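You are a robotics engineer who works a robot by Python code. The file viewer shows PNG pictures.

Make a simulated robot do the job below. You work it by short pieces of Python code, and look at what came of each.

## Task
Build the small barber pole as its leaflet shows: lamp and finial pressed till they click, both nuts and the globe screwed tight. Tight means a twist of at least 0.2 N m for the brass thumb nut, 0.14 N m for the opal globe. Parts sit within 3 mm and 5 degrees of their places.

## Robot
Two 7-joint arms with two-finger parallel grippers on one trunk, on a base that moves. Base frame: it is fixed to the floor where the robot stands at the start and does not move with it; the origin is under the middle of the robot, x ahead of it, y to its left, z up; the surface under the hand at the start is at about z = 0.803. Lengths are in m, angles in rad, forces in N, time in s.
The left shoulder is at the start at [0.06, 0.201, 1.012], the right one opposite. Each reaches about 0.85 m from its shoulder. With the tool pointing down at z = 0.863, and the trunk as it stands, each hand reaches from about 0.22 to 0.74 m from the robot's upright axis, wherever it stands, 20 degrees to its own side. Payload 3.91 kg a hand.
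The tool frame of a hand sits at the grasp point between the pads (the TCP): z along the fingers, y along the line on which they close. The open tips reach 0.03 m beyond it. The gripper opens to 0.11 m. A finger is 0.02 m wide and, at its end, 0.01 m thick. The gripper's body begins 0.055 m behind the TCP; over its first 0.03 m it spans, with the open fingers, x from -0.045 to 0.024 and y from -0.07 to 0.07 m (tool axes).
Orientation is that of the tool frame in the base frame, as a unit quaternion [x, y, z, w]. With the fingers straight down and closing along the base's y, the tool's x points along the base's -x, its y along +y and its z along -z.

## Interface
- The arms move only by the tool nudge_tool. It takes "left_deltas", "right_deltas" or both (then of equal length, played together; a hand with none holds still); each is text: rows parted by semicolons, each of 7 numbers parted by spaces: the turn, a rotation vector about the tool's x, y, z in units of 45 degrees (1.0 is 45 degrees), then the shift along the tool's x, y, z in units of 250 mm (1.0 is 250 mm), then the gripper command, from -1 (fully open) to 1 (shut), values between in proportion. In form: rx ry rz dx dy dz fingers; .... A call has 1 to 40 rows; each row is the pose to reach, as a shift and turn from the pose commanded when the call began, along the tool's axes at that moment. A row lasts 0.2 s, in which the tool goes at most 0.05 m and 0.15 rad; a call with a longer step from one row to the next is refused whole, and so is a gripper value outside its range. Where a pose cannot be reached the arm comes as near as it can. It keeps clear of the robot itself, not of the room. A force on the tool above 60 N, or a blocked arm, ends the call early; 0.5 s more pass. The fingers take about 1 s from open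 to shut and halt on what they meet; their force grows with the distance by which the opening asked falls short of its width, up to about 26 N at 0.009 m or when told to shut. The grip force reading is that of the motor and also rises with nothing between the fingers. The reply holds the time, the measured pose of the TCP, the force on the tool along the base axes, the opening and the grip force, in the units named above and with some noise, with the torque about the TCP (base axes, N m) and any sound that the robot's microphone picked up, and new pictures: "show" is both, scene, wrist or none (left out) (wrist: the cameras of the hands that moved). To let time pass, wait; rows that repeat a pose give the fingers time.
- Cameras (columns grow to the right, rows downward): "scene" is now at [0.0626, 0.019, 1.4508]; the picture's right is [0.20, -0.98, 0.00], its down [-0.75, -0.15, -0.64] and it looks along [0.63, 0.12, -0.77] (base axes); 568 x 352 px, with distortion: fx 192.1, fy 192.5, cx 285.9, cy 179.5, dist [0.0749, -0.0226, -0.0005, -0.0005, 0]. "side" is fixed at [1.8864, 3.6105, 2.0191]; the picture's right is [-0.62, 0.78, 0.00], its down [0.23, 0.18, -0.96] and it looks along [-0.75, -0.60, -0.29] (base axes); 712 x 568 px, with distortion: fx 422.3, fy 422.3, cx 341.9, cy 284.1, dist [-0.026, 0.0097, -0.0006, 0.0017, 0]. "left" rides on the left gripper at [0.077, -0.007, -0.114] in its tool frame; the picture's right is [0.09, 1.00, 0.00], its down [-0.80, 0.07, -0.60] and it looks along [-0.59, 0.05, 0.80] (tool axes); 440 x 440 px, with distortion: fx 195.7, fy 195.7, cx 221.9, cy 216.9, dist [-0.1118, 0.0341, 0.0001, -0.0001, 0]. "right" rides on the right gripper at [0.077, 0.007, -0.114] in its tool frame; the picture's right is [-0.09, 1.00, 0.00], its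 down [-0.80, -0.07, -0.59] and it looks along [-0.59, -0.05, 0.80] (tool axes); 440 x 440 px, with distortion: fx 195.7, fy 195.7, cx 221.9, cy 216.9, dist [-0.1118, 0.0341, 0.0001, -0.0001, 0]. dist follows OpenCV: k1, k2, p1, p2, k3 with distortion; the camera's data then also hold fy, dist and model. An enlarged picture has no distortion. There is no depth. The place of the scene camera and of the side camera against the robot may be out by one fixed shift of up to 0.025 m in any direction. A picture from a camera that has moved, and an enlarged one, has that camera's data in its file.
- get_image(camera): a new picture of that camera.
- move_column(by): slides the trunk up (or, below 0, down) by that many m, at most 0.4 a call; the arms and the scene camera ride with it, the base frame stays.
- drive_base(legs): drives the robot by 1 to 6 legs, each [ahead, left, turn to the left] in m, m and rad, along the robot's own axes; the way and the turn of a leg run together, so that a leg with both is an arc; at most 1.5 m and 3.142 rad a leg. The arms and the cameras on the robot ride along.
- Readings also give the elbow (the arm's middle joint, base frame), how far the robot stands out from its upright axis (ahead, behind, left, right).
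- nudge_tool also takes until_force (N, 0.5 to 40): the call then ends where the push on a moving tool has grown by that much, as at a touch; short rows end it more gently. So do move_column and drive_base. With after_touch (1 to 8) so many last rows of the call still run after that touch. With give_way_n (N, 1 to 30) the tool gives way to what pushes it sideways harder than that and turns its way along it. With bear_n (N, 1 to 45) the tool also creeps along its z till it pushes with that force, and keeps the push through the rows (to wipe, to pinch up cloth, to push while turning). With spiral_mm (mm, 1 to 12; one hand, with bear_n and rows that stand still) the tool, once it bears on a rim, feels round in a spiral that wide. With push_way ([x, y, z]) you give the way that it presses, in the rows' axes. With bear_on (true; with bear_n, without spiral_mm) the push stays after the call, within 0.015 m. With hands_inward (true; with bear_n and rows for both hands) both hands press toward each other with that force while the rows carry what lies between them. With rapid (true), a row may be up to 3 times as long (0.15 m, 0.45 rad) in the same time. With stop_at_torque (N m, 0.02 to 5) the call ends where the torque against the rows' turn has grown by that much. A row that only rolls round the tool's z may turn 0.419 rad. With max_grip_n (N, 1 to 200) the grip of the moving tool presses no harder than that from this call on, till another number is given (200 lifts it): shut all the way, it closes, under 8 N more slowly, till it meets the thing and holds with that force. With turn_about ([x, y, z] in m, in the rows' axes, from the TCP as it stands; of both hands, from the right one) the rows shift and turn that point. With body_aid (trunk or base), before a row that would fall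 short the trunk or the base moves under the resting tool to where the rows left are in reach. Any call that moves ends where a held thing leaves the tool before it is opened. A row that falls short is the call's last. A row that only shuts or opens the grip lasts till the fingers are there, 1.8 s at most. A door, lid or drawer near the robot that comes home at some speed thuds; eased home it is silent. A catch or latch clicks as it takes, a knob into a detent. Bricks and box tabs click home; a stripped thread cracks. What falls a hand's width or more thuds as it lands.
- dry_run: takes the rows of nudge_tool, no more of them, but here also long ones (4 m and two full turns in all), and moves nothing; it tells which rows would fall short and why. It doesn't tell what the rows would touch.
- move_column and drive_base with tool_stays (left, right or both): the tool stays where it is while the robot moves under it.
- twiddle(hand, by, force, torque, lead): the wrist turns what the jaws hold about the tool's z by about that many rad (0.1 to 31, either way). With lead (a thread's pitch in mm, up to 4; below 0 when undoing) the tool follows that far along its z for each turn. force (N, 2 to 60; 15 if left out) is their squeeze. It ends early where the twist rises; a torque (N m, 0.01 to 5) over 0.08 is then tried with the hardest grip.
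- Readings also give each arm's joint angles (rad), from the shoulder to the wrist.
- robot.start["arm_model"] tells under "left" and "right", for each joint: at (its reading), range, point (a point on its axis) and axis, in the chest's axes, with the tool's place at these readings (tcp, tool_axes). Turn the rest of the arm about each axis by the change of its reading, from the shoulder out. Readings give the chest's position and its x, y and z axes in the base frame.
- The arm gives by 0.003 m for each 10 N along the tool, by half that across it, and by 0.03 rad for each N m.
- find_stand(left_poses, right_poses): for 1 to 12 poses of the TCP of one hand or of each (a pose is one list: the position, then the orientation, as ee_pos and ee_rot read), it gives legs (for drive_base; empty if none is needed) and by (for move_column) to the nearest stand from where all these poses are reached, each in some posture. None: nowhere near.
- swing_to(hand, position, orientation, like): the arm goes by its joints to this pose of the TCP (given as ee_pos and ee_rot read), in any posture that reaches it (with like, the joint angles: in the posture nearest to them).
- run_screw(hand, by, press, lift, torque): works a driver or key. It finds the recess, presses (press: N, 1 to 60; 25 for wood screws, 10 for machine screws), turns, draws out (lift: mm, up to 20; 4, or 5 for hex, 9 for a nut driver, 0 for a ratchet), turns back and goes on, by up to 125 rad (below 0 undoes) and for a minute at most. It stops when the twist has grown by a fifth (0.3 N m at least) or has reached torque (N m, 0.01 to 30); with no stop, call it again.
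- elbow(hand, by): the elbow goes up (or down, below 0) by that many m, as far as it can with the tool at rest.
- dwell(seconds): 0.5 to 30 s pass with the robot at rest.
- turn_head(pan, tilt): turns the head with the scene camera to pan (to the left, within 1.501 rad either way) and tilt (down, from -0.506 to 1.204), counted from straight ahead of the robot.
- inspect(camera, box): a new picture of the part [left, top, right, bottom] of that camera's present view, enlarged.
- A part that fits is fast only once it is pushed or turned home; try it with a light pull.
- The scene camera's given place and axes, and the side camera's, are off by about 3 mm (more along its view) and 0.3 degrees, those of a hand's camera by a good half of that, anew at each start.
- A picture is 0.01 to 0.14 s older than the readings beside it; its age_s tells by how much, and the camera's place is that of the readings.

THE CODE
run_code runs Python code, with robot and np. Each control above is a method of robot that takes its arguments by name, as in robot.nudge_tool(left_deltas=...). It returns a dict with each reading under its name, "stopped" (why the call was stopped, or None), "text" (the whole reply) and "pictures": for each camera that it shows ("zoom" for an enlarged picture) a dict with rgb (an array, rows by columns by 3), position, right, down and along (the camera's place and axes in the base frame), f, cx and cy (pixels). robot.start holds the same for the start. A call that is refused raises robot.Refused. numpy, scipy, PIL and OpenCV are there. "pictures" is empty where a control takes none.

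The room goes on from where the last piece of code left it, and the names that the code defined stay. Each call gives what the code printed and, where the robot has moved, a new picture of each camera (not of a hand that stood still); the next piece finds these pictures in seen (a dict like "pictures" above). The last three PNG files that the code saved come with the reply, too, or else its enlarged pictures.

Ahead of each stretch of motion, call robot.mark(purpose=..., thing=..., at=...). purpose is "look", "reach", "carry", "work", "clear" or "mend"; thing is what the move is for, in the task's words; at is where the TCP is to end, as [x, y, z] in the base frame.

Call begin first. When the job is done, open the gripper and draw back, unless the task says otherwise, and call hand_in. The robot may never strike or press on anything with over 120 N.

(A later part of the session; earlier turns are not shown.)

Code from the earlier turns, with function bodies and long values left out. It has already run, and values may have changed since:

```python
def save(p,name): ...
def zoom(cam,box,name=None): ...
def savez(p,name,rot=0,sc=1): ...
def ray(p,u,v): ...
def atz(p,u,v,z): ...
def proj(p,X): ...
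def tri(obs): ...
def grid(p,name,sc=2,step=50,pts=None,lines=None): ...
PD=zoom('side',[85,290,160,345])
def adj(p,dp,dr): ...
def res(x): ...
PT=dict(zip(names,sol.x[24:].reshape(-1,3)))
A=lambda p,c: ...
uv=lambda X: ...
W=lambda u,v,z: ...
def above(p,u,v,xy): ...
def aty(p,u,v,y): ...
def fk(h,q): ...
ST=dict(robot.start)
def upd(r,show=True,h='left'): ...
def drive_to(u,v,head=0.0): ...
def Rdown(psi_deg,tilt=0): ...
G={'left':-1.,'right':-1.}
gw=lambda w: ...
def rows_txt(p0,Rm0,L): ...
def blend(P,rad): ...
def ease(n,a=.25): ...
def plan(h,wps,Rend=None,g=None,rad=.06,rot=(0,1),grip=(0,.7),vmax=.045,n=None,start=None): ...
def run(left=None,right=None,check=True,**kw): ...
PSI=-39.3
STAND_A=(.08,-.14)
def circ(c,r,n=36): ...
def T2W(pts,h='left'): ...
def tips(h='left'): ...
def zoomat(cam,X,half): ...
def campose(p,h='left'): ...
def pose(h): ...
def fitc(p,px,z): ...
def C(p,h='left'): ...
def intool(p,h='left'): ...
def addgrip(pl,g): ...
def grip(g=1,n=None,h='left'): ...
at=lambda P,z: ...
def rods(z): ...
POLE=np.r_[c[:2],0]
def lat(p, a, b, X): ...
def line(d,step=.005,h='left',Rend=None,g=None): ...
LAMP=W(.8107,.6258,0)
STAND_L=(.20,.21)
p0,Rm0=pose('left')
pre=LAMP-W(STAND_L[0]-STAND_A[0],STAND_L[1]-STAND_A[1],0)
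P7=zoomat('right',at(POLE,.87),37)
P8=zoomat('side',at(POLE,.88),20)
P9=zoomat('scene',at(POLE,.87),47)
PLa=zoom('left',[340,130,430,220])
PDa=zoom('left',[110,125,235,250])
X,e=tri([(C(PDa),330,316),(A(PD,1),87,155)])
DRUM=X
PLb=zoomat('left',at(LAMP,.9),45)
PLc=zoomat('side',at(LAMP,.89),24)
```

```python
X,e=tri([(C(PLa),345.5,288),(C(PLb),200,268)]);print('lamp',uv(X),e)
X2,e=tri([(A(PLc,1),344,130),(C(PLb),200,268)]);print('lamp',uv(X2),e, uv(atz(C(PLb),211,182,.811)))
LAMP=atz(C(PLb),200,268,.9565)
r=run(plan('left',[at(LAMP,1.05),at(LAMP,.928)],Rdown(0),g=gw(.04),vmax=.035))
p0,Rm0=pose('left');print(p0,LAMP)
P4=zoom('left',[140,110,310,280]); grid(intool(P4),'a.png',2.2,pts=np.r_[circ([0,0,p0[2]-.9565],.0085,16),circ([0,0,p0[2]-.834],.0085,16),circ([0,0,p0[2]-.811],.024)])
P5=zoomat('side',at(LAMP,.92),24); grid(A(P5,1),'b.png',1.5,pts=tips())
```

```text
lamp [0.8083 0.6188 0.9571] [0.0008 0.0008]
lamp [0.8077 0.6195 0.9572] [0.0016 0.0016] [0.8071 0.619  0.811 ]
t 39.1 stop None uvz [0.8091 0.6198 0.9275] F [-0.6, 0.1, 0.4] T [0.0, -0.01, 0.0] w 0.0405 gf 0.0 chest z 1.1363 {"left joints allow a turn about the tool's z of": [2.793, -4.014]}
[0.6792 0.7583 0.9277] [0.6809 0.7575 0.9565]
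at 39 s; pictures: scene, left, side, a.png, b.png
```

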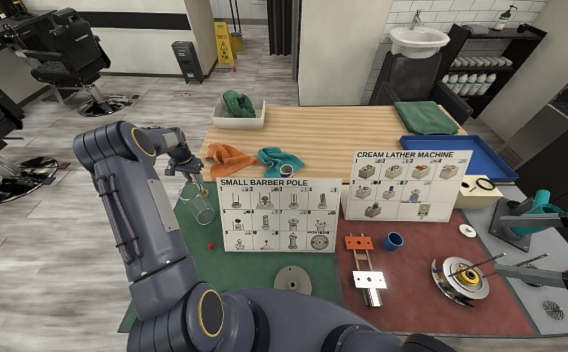

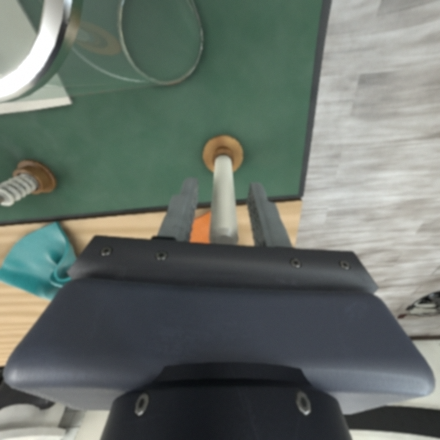

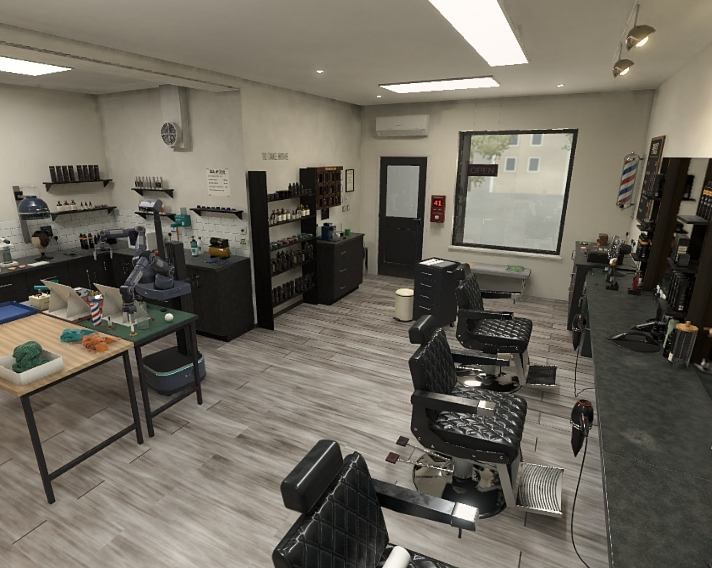

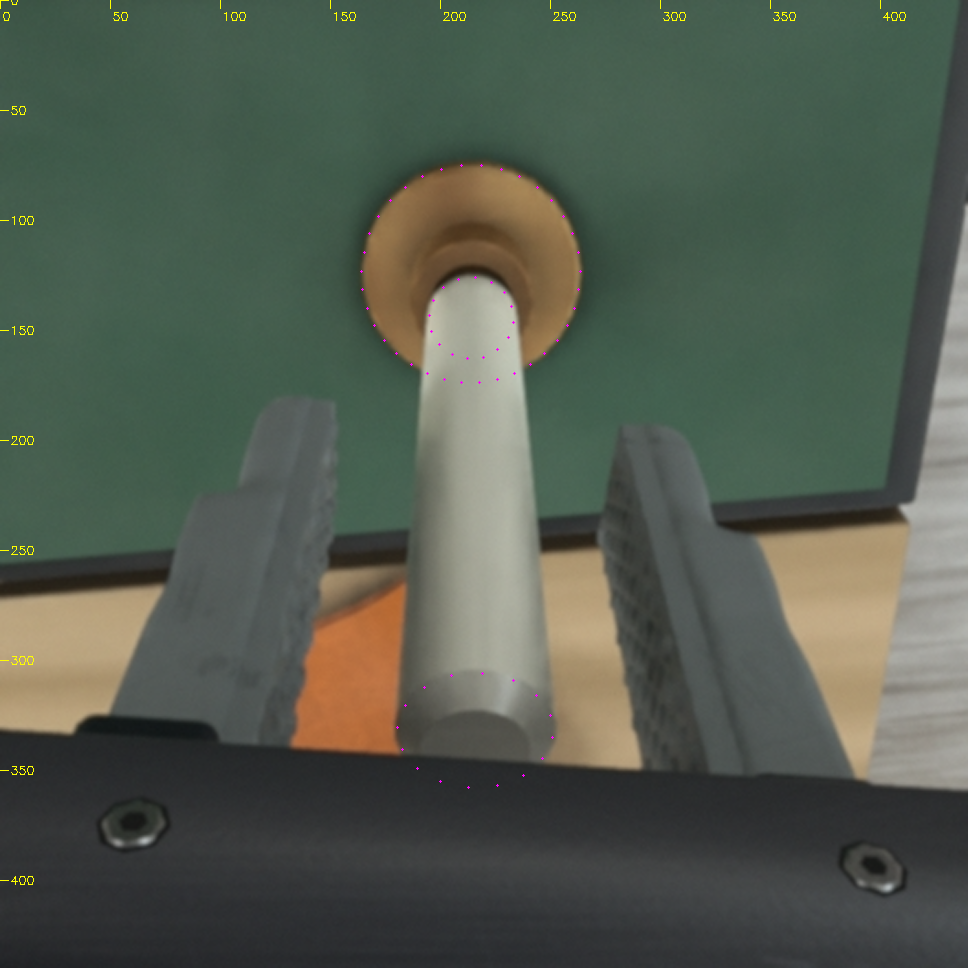

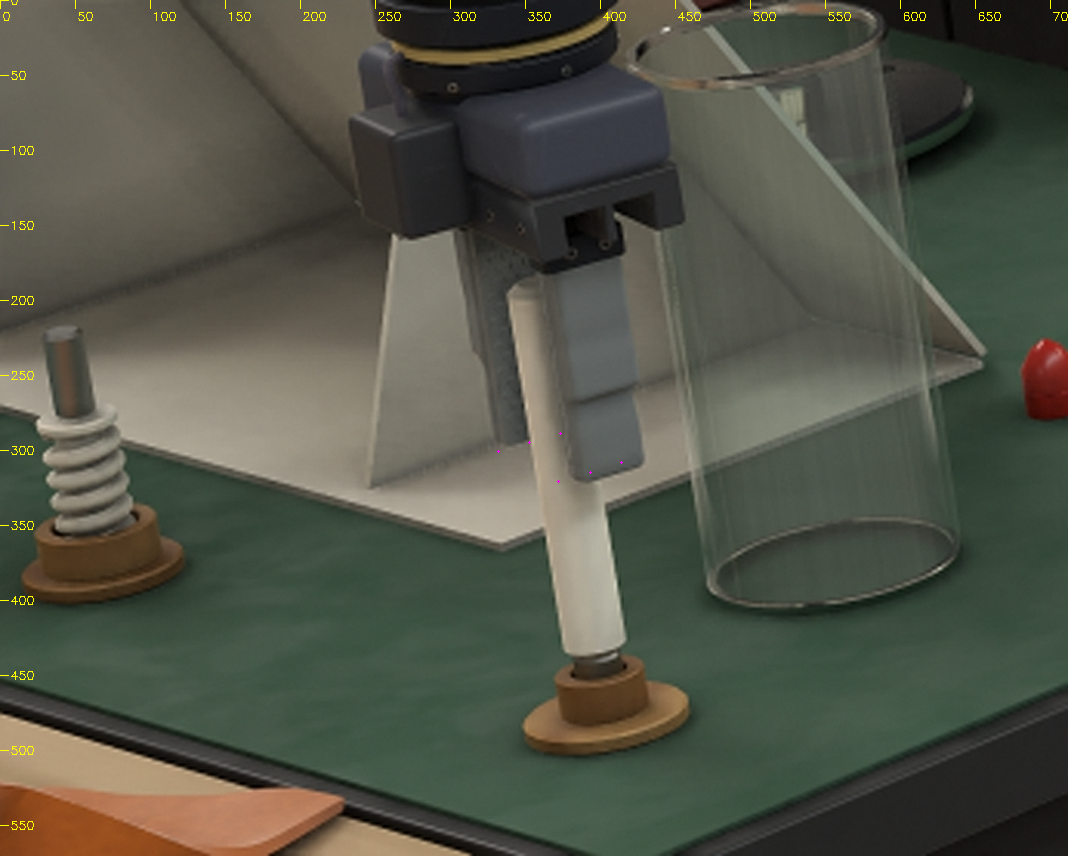

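```python
grip(1,25)
robot.mark(purpose='carry',thing='lamp',at=at(POLE,.975))
p0,Rm0=pose('left')
r=run(plan('left',[p0+[0,0,.06]],vmax=.015))
P4=zoom('left',[140,110,310,280]); grid(intool(P4),'a.png',2.2,pts=np.r_[circ([0,0,-.029],.0085,16),circ([0,0,.0937],.0085,16)])
P5=zoomat('side',at(LAMP,.91),24); grid(A(P5,1),'b.png',1.5,pts=T2W([[0,0,z] for z in(0,.05,.0937,.11,.12)]))
```

```text
t 40.1 stop None uvz [0.8091 0.6196 0.9278] F [0.3, 0.3, -0.4] T [-0.01, 0.03, -0.02] w 0.0172 gf 26.4 chest z 1.1363 {'left_mean force': [0.18, -0.1, -0.02], 'right_mean force': [0.03, -0.03, -0.03], "left joints allow a turn about the tool's z of": [2.793, -4.014]}
t 41.7 stop None uvz [0.808  0.6188 0.9891] F [0.7, 1.2, 0.2] T [-0.02, -0.01, -0.02] w 0.0172 gf 26.1 chest z 1.1363 {"left joints allow a turn about the tool's z of": [2.793, -4.014]}
at 42 s; pictures: scene, left, side, a.png, b.png
```

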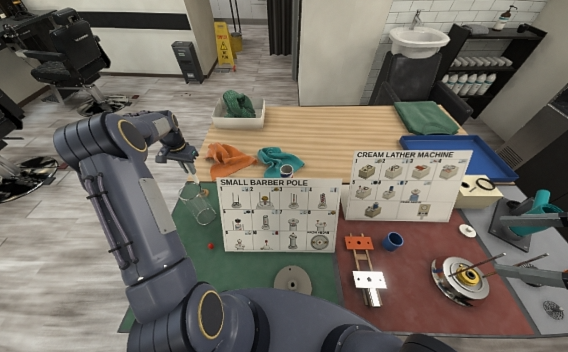

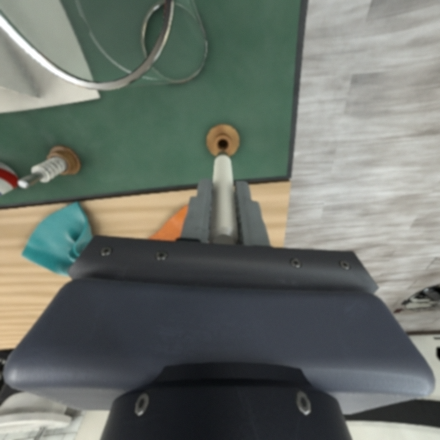

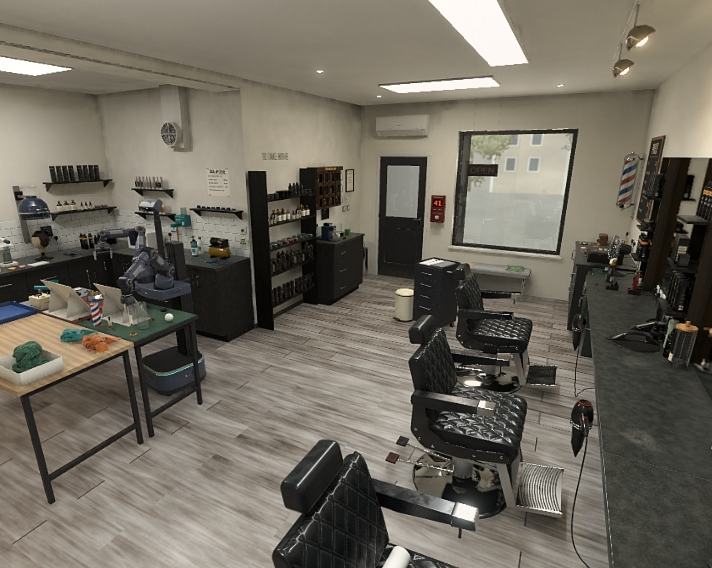

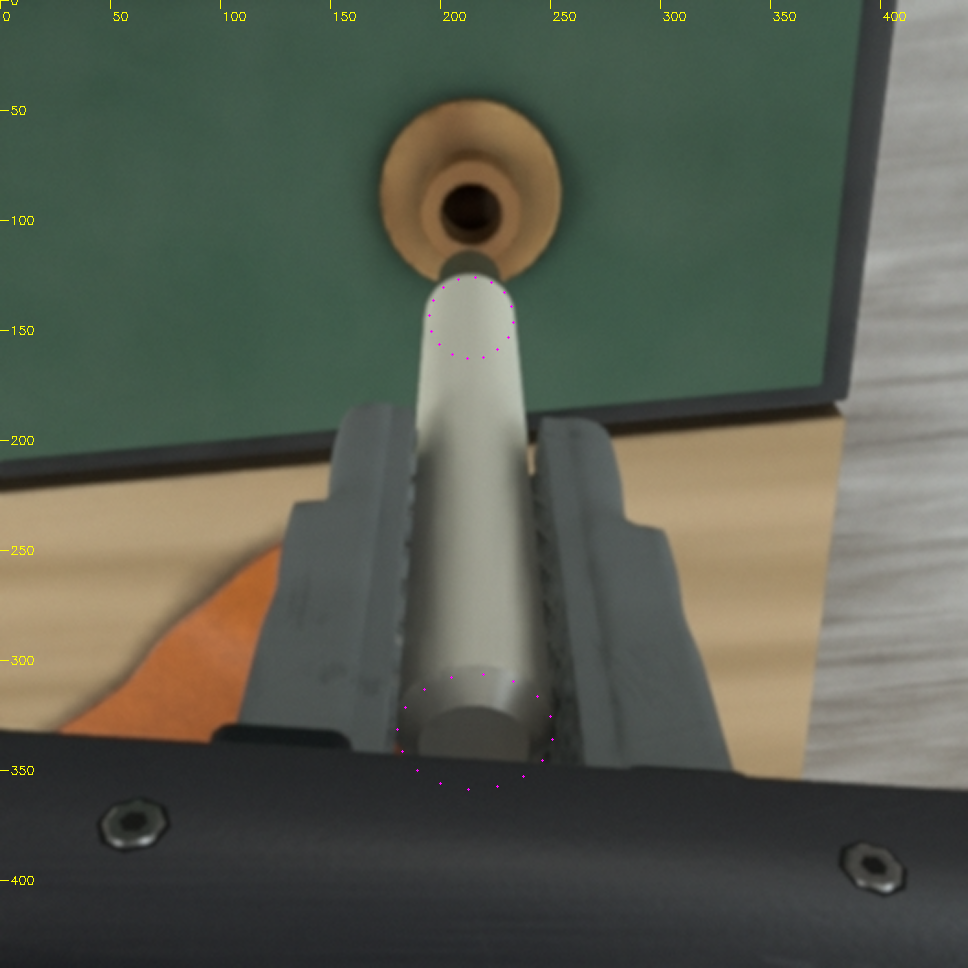

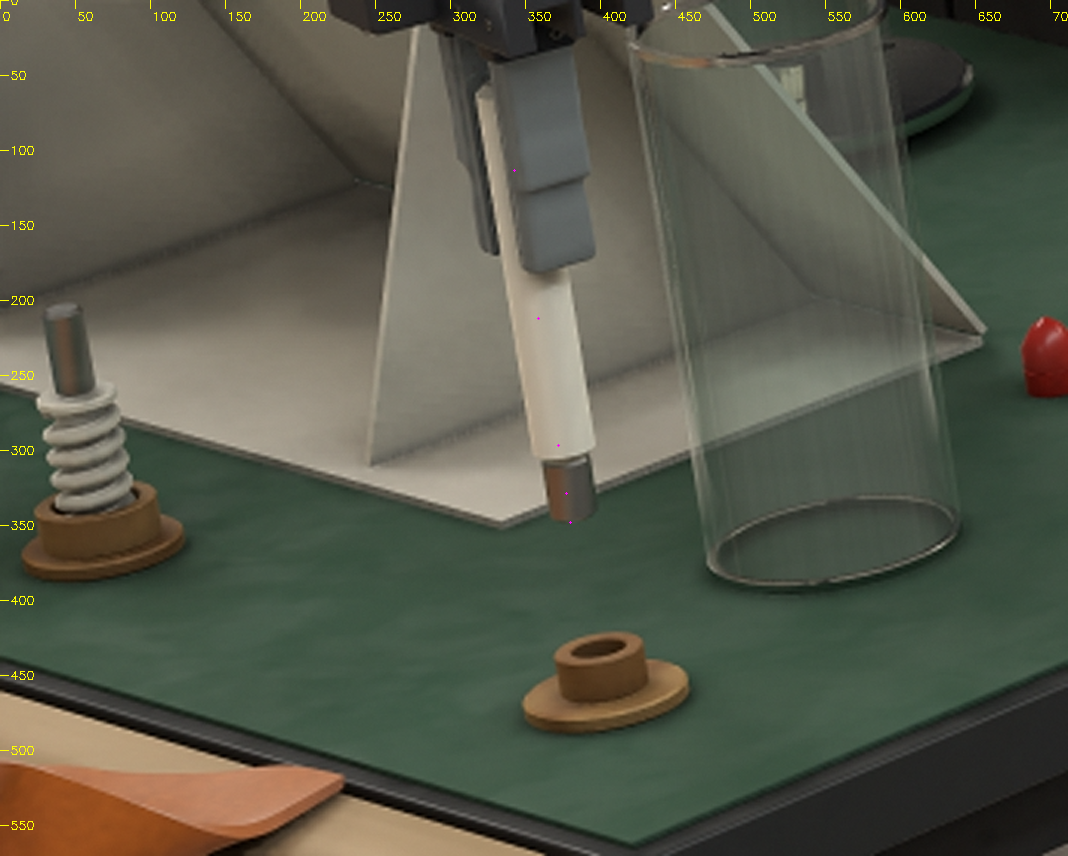

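```python
def ahead_of_drive(P,stand):
    c=uv(np.array(ST['chest position']));return np.array(P)-W(stand[0]-c[0],stand[1]-c[1],0)
p0,Rm0=pose('left');pre=ahead_of_drive(POLE,STAND_A)
r=run(plan('left',[W(.80,.615,1.17),W(.69,.50,1.23),at(pre,1.22)],Rdown(PSI),rad=[.05,.1],rot=(.25,.95)))
drive_to(*STAND_A)
r=run(plan('left',[at(POLE,1.15),at(POLE,1.008)],Rdown(PSI),vmax=.035))
print(pose('left'))
P6=zoomat('left',at(POLE,.89),37); grid(C(P6),'a.png',pts=circ(at(POLE,.880),.0118))
P7=zoomat('right',at(POLE,.90),37); grid(P7,'b.png')
P8=zoomat('side',at(POLE,.93),24); grid(A(P8,1),'c.png',1.5)
```

```text
t 47.9 stop None uvz [ 0.5818 -0.006   1.2191] F [0.7, -0.8, -0.5] T [-0.02, 0.01, 0.01] w 0.0172 gf 25.9 chest z 1.1368 {"left joints allow a turn about the tool's z of": [3.491, -2.967]}
t 50.6 stop None uvz [ 0.4605 -0.3594  1.2207] F [0.5, -0.1, -0.2] T [-0.02, -0.02, 0.01] w 0.0172 gf 25.9 chest z 1.1356 {}
base [0.102, -0.1217, -0.004] chest uv [ 0.08   -0.1388  1.1356] [1.0, -0.0015, -0.001]
t 53.4 stop None uvz [ 0.4583 -0.3619  1.0073] F [0.1, 0.3, 0.1] T [-0.01, 0.01, 0.01] w 0.0172 gf 26.0 chest z 1.1356 {"left joints allow a turn about the tool's z of": [3.665, -3.491]}
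(array([ 0.5162, -0.2727,  1.0066]), array([[-0.7758,  0.631 ,  0.0024],
       [ 0.631 ,  0.7758, -0.0024],
       [-0.0034, -0.0004, -1.    ]]))
at 53 s; pictures: scene, right, left, side, a.png, b.png, c.png
```

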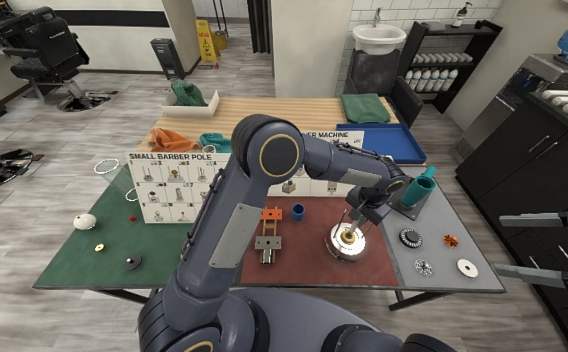

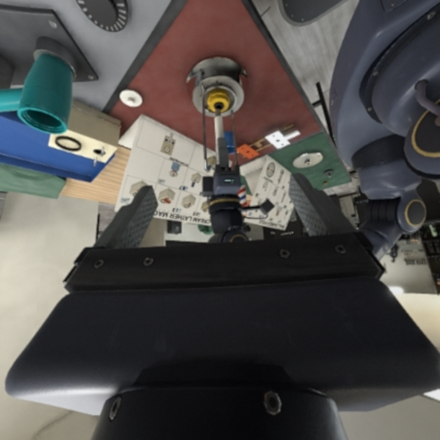

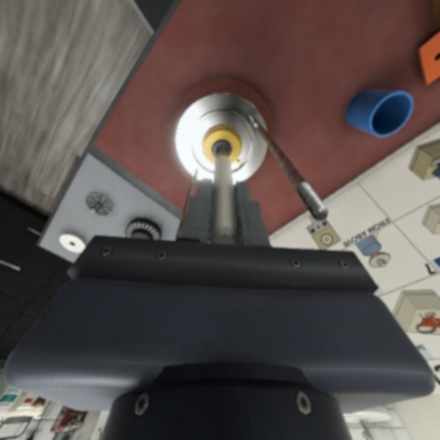

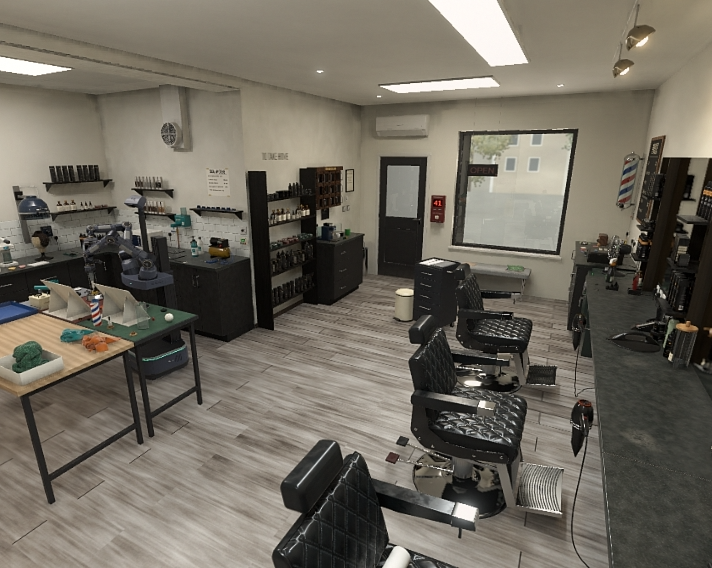

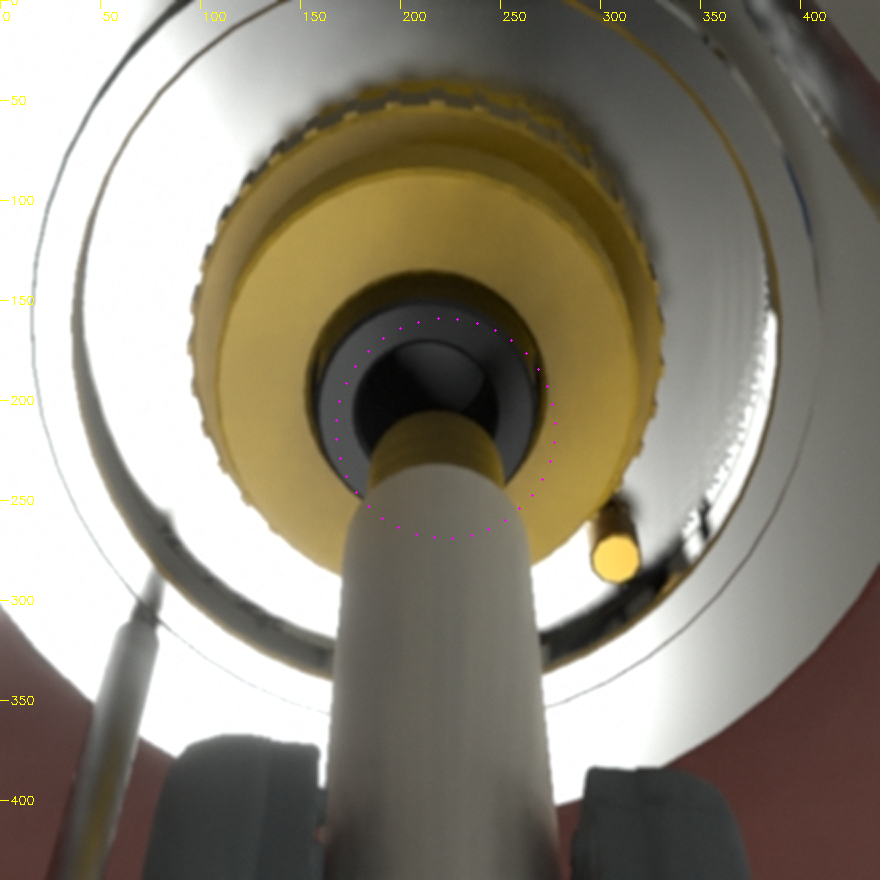

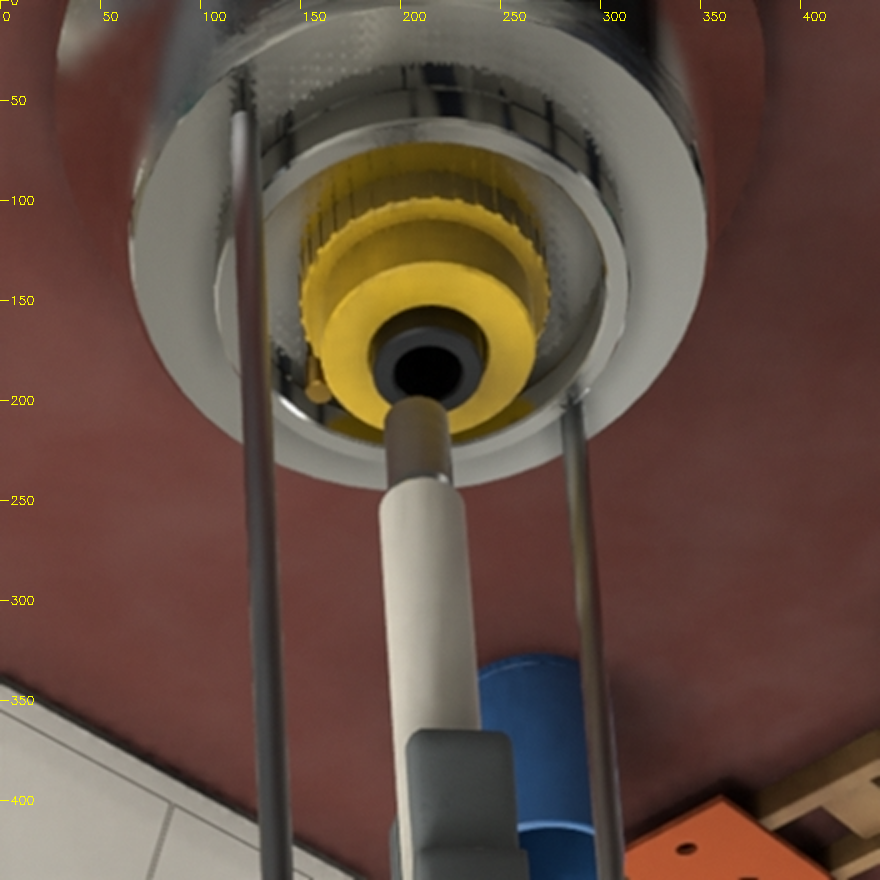

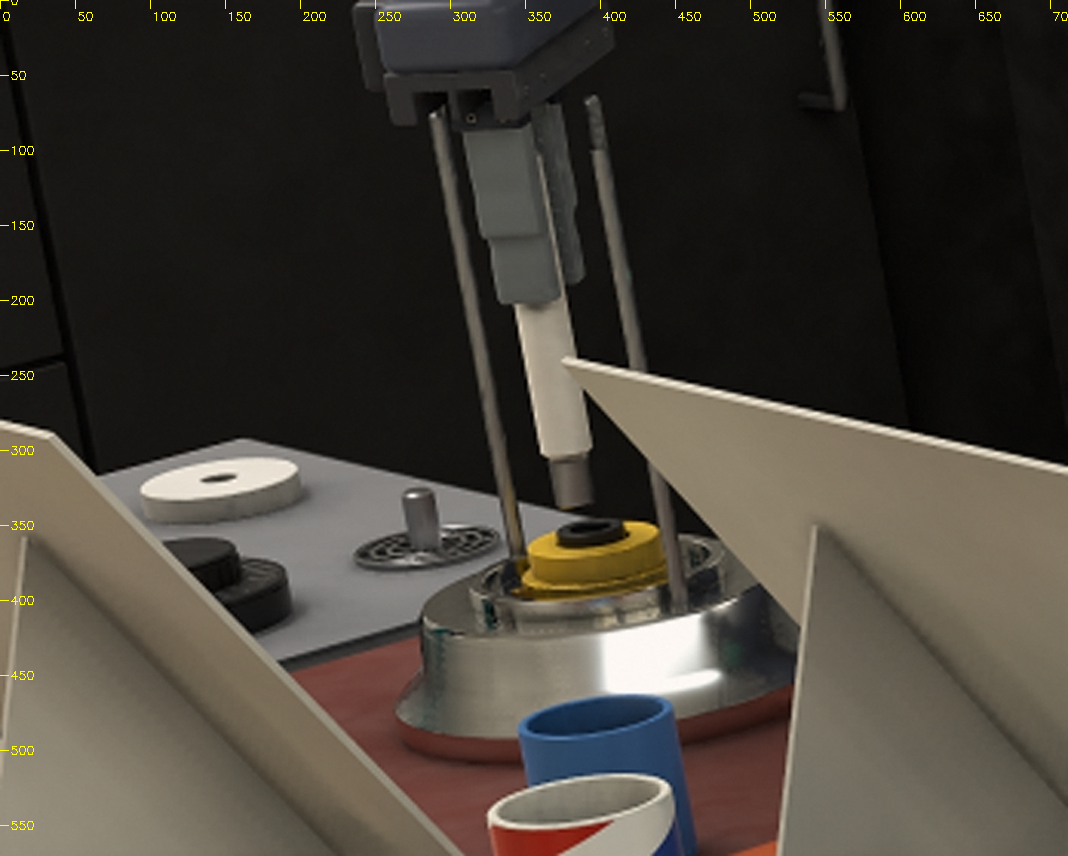

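```python
def offs(pairs,X):
    # pairs: (picture, target silhouette a,b, held silhouette a,b); returns the xy shift that brings held over target
    N=[];d=[]
    for p,ta,tb,ha,hb in pairs:
        t=lat(p,ta,tb,X);h=lat(p,ha,hb,X);print('  target',t[:2],'held',h[:2],'n',t[2]);N.append(t[2]);d.append(t[0]-h[0])
    return np.r_[np.linalg.lstsq(np.array(N),np.array(d),rcond=None)[0],0]
d=offs([(C(P6),(176.5,206),(249,206),(184.5,238),(251,238)),(P7,(187,185),(240.5,184),(192,213),(225,212))],POLE);print(d)
p0,Rm0=pose('left')
r=run(plan('left',[p0+d+[0,0,-.005]],n=2))
P6=zoomat('left',at(POLE,.89),37); grid(C(P6),'a.png')
P7=zoomat('right',at(POLE,.89),25); grid(P7,'b.png')
```

```text
target (np.float64(-0.00207), np.float64(0.00794)) held (np.float64(-0.00103), np.float64(0.0068)) n [0.5418 0.8405]
  target (np.float64(-0.00153), np.float64(0.01157)) held (np.float64(-0.00456), np.float64(0.0071)) n [-0.878   0.4787]
[-0.0031  0.0007  0.    ]
t 54.1 stop None uvz [ 0.4553 -0.3628  1.0024] F [0.4, 0.5, 0.7] T [-0.01, -0.01, 0.01] w 0.0172 gf 25.9 chest z 1.1356 {"left joints allow a turn about the tool's z of": [3.665, -3.491]}
at 54 s; pictures: scene, left, side, a.png, b.png
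```

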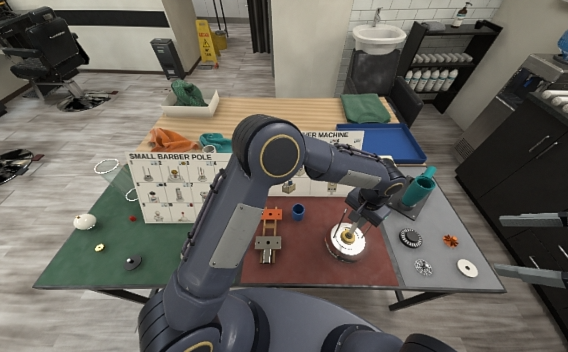

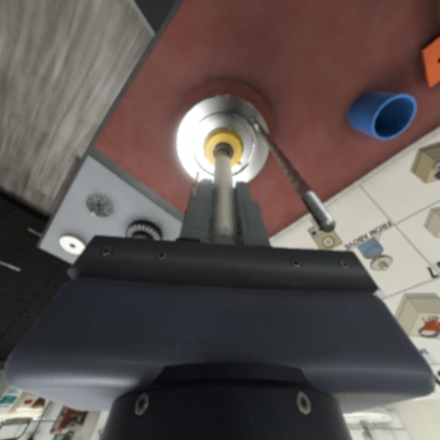

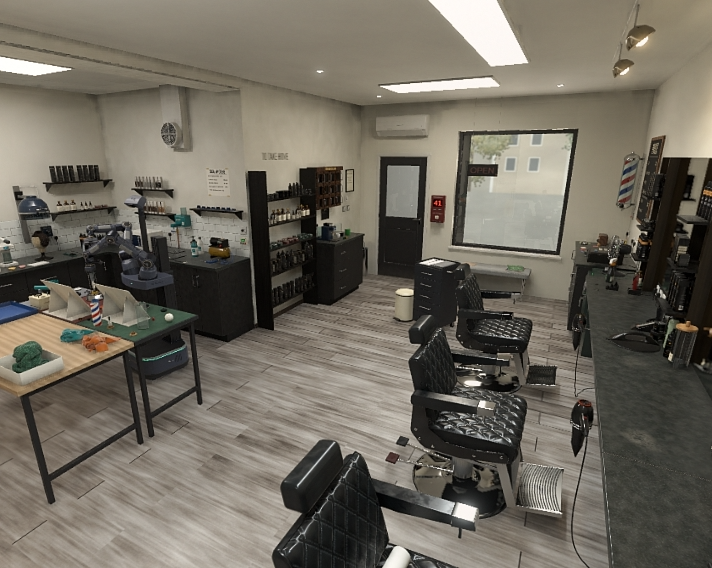

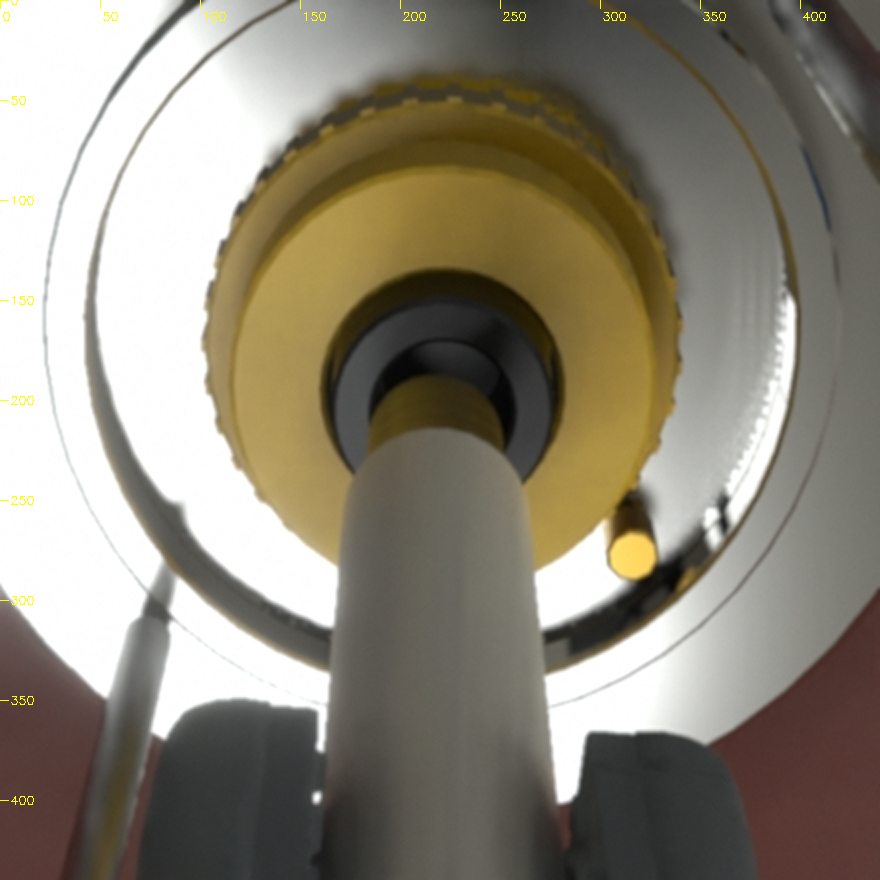

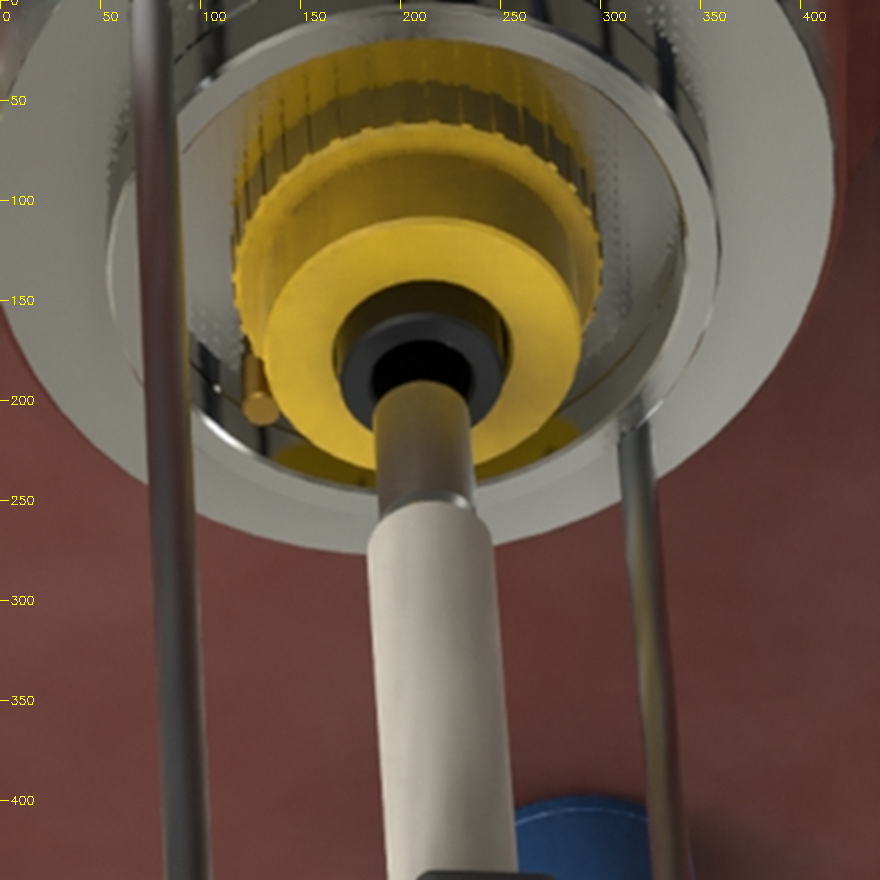

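```python
d=offs([(C(P6),(166.5,205),(277,205),(184.5,220),(251,220)),(P7,(171,189),(250.5,187),(186.7,213),(235.3,211))],POLE);print(d)
def feed(d,dz,step=.003,first=1):
    p0,Rm0=pose('left');n=int(np.ceil(dz/step))
    return p0,Rm0,[(p0+np.array(d)*min(1,(i+1)/first)+[0,0,-dz*(i+1)/n],Rm0,G['left']) for i in range(n)]
r=run(feed(d*.8,.030,.002),until_force=6)
print(pose('left')[0])
P6=zoomat('left',at(POLE,.89),37); grid(C(P6),'a.png')
P7=zoomat('right',at(POLE,.89),25); grid(P7,'b.png')
P8=zoomat('side',at(POLE,.93),24); grid(A(P8,1),'c.png',1.5)
```

```text
target (np.float64(-0.00076), np.float64(0.01191)) held (np.float64(-0.00163), np.float64(0.00699)) n [0.5315 0.8471]
  target (np.float64(-0.00146), np.float64(0.01164)) held (np.float64(-0.00183), np.float64(0.00709)) n [-0.878   0.4787]
[0.0001 0.001  0.    ]
t 57.4 stop stopped in row 14 (left hand): the force on the tool changed by as much as was asked; the commanded pose now lies on the row's line, as far along as the tool got uvz [ 0.4566 -0.3607  0.9787] F [3.2, -3.3, -0.8] T [0.03, 0.04, 0.05] w 0.0172 gf 25.9 chest z 1.1356 {"left joints allow a turn about the tool's z of": [3.84, -3.491], 'heard': 'snap', 'stopped in row 14 (left hand)': "the force on the tool changed by as much as was asked; the commanded pose now lies on the row's line, as far along as the tool got"}
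[ 0.5129 -0.2716  0.9792]
at 57 s; pictures: scene, left, side, a.png, b.png, c.png
```

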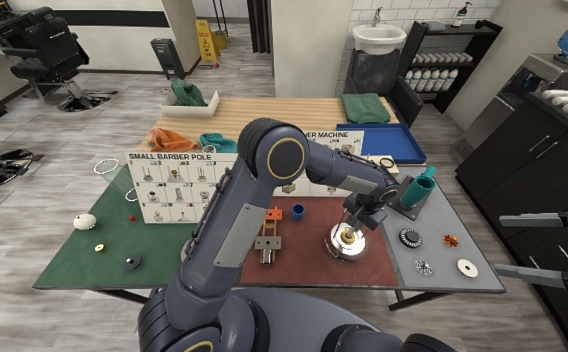

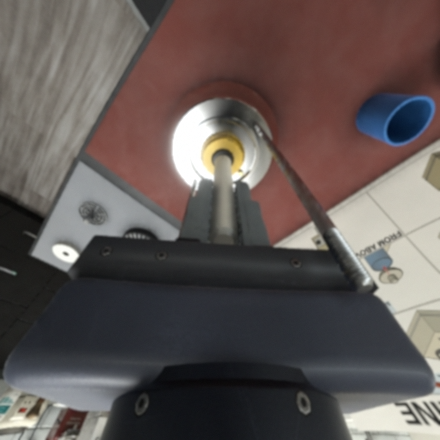

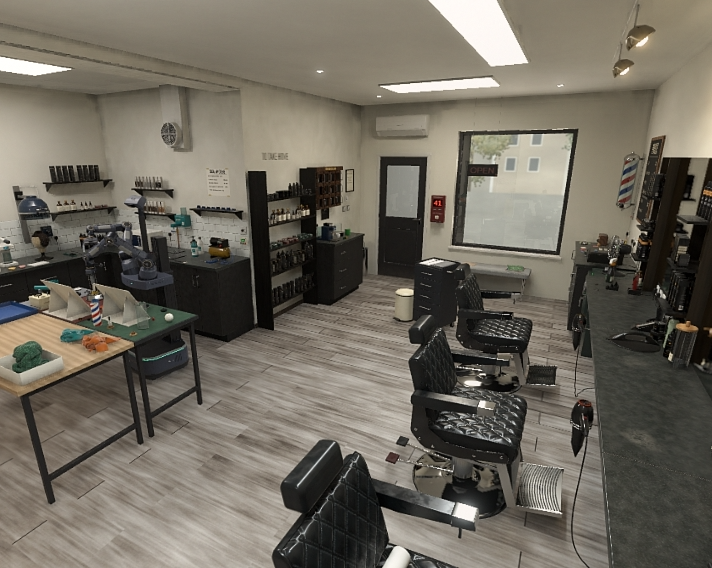

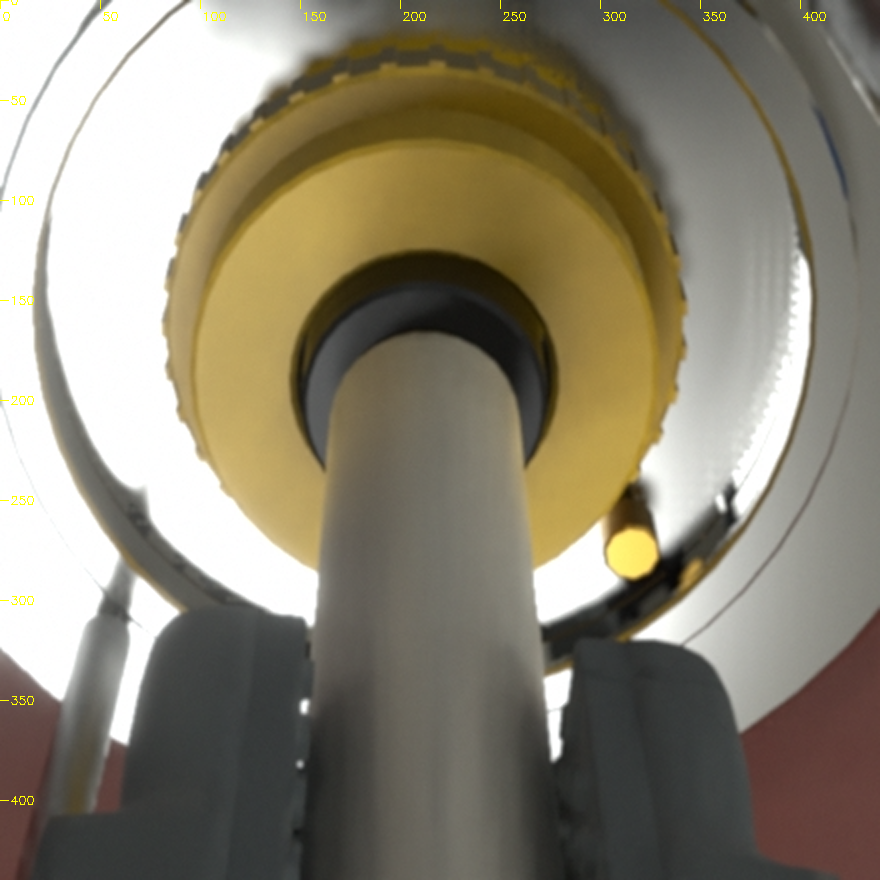

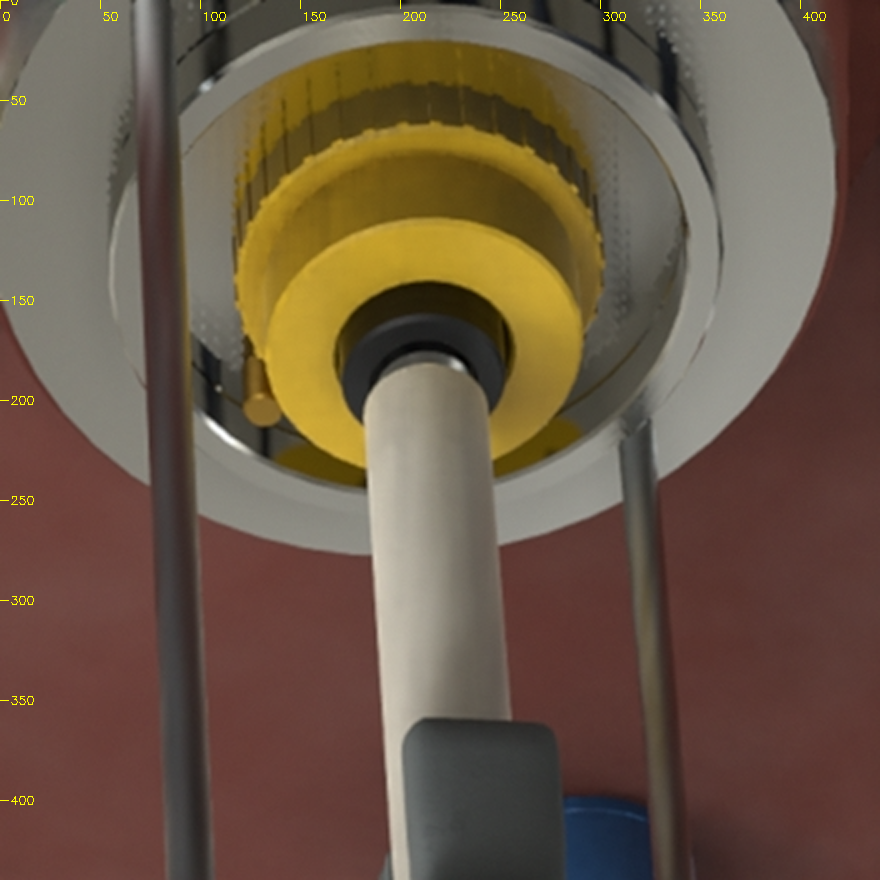

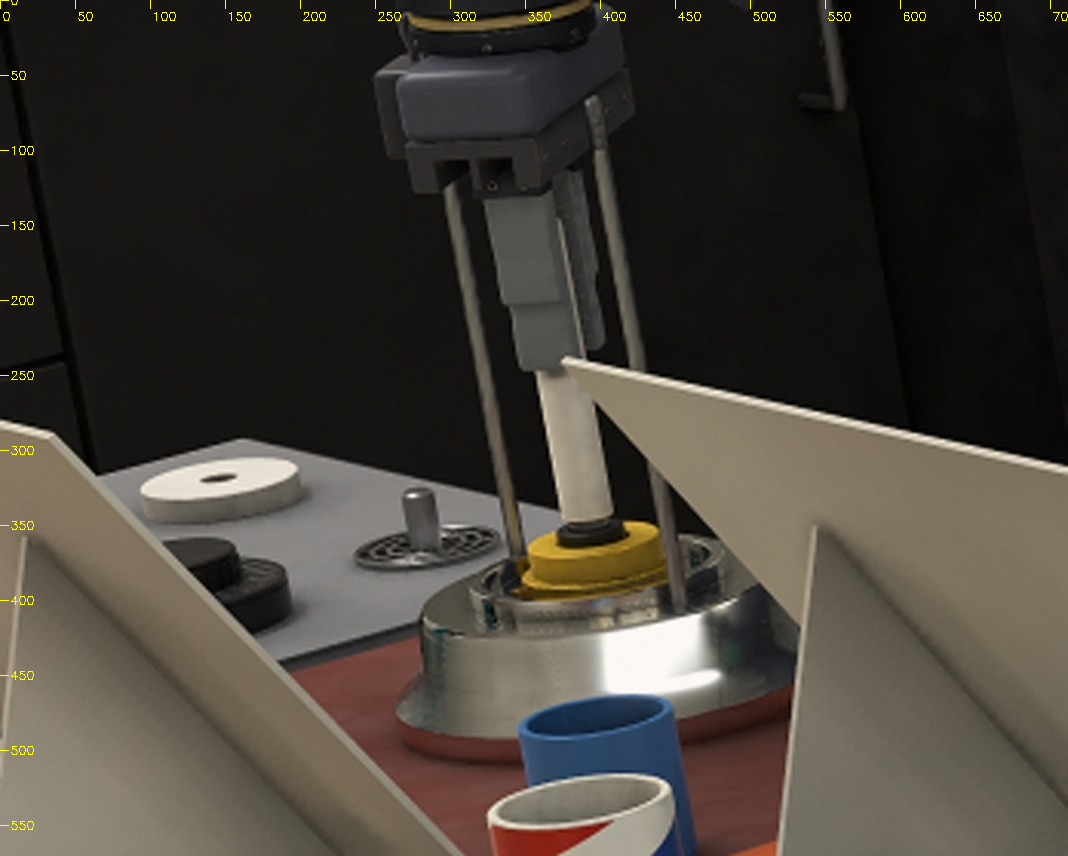

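```python
robot.mark(purpose='work',thing='lamp',at=at(POLE,.98))
r=run(line([0,0,.004],.0007),until_force=3.0)
print(pose('left')[0])
P7b=zoomat('right',at(POLE,.89),25); grid(P7b,'b.png')
```

```text
t 58.3 stop stopped in row 2 (left hand): the force on the tool changed by as much as was asked; the commanded pose now lies on the row's line, as far along as the tool got uvz [ 0.4566 -0.3607  0.9787] F [2.2, -3.4, -0.2] T [0.06, 0.0, 0.01] w 0.0172 gf 25.9 chest z 1.1356 {"left joints allow a turn about the tool's z of": [3.84, -3.491], 'stopped in row 2 (left hand)': "the force on the tool changed by as much as was asked; the commanded pose now lies on the row's line, as far along as the tool got"}
[ 0.5129 -0.2716  0.9792]
at 58 s; pictures: scene, side, b.png
```

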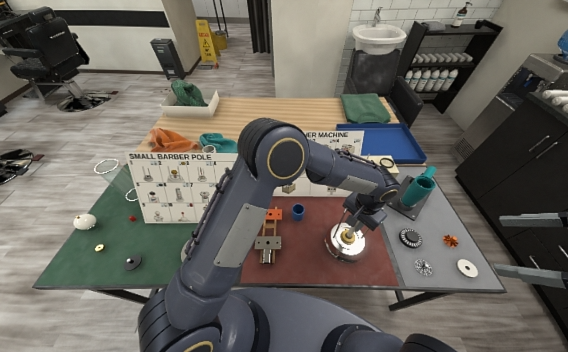

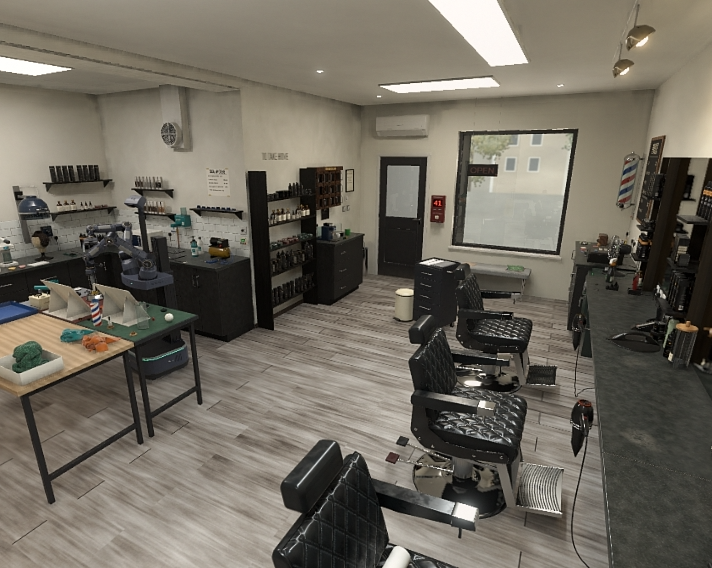

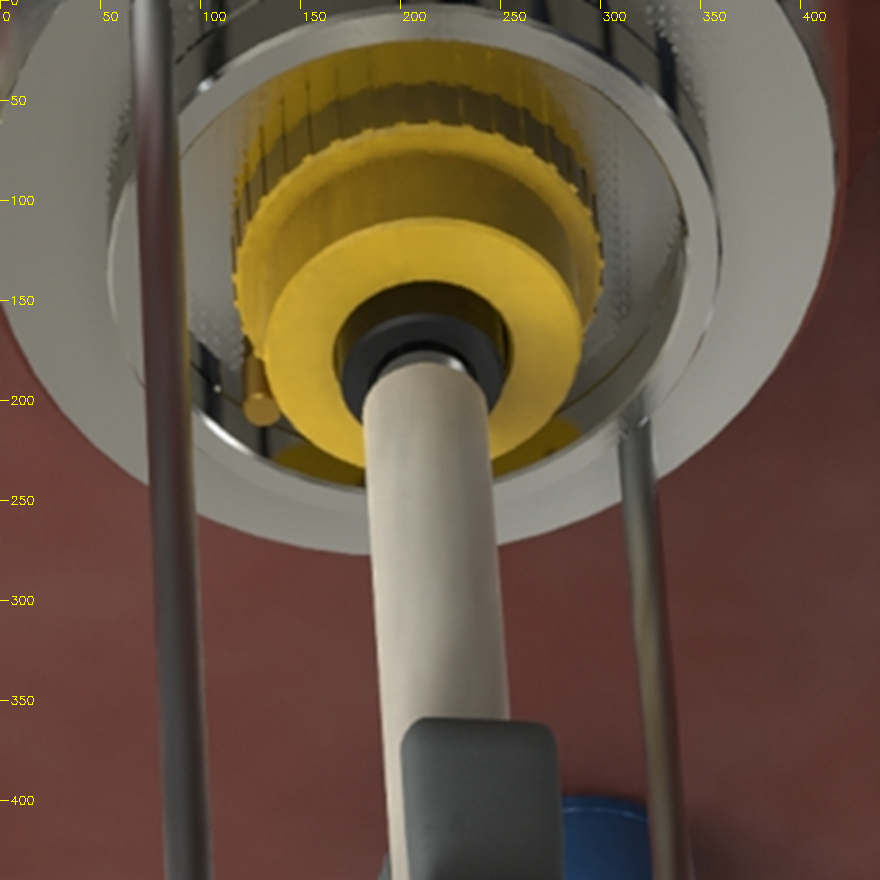

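```python
p0,Rm0=pose('left');POLE=np.r_[(p0[:2]+np.array(ST['left_ee_pos'][:2]))/2,0];print(POLE)
STAND_D=(.19,-.035)
robot.mark(purpose='clear',thing='lamp',at=at(POLE,1.15))
grip(gw(.04))
robot.mark(purpose='reach',thing='striped drum',at=at(DRUM,.96))
pre=ahead_of_drive(DRUM,STAND_D)
r=run(plan('left',[at(p0,1.17),at(pre,1.15)],Rdown(PSI),g=gw(.08),rad=.05,grip=(.3,.8),vmax=.04))
PLAMP=zoomat('right',at(POLE,.95),60); grid(PLAMP,'c.png')
drive_to(*STAND_D)
PDb=zoomat('left',at(DRUM,.93),55);grid(C(PDb),'a.png',pts=circ(DRUM,.0266))
PDc=zoomat('side',at(DRUM,.98),50);grid(A(PDc,1),'b.png',1.5)
```

```text
[ 0.5142 -0.2708  0.    ]
t 60.0 stop None uvz [ 0.4563 -0.3611  0.9789] F [0.0, -0.6, -0.4] T [0.0, 0.01, 0.02] w 0.04 gf 0.2 chest z 1.1356 {'left_mean force': [0.27, -0.16, -0.24], 'right_mean force': [-0.03, 0.02, -0.18], "left joints allow a turn about the tool's z of": [3.84, -3.491]}
t 65.0 stop None uvz [0.7069 0.1213 1.1509] F [0.1, 0.6, 0.2] T [-0.01, 0.02, 0.02] w 0.0808 gf 0.0 chest z 1.1369 {"left joints allow a turn about the tool's z of": [2.269, -4.189]}
t 66.9 stop None uvz [0.818  0.2205 1.1518] F [0.2, 0.8, 0.3] T [0.03, 0.01, 0.0] w 0.0808 gf 0.1 chest z 1.1375 {}
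base [0.1928, -0.0011, 0.001] chest uv [ 0.1898 -0.0361  1.1375] [1.0, -0.0028, -0.0012]
at 67 s; pictures: scene, right, left, side, c.png, a.png, b.png
```

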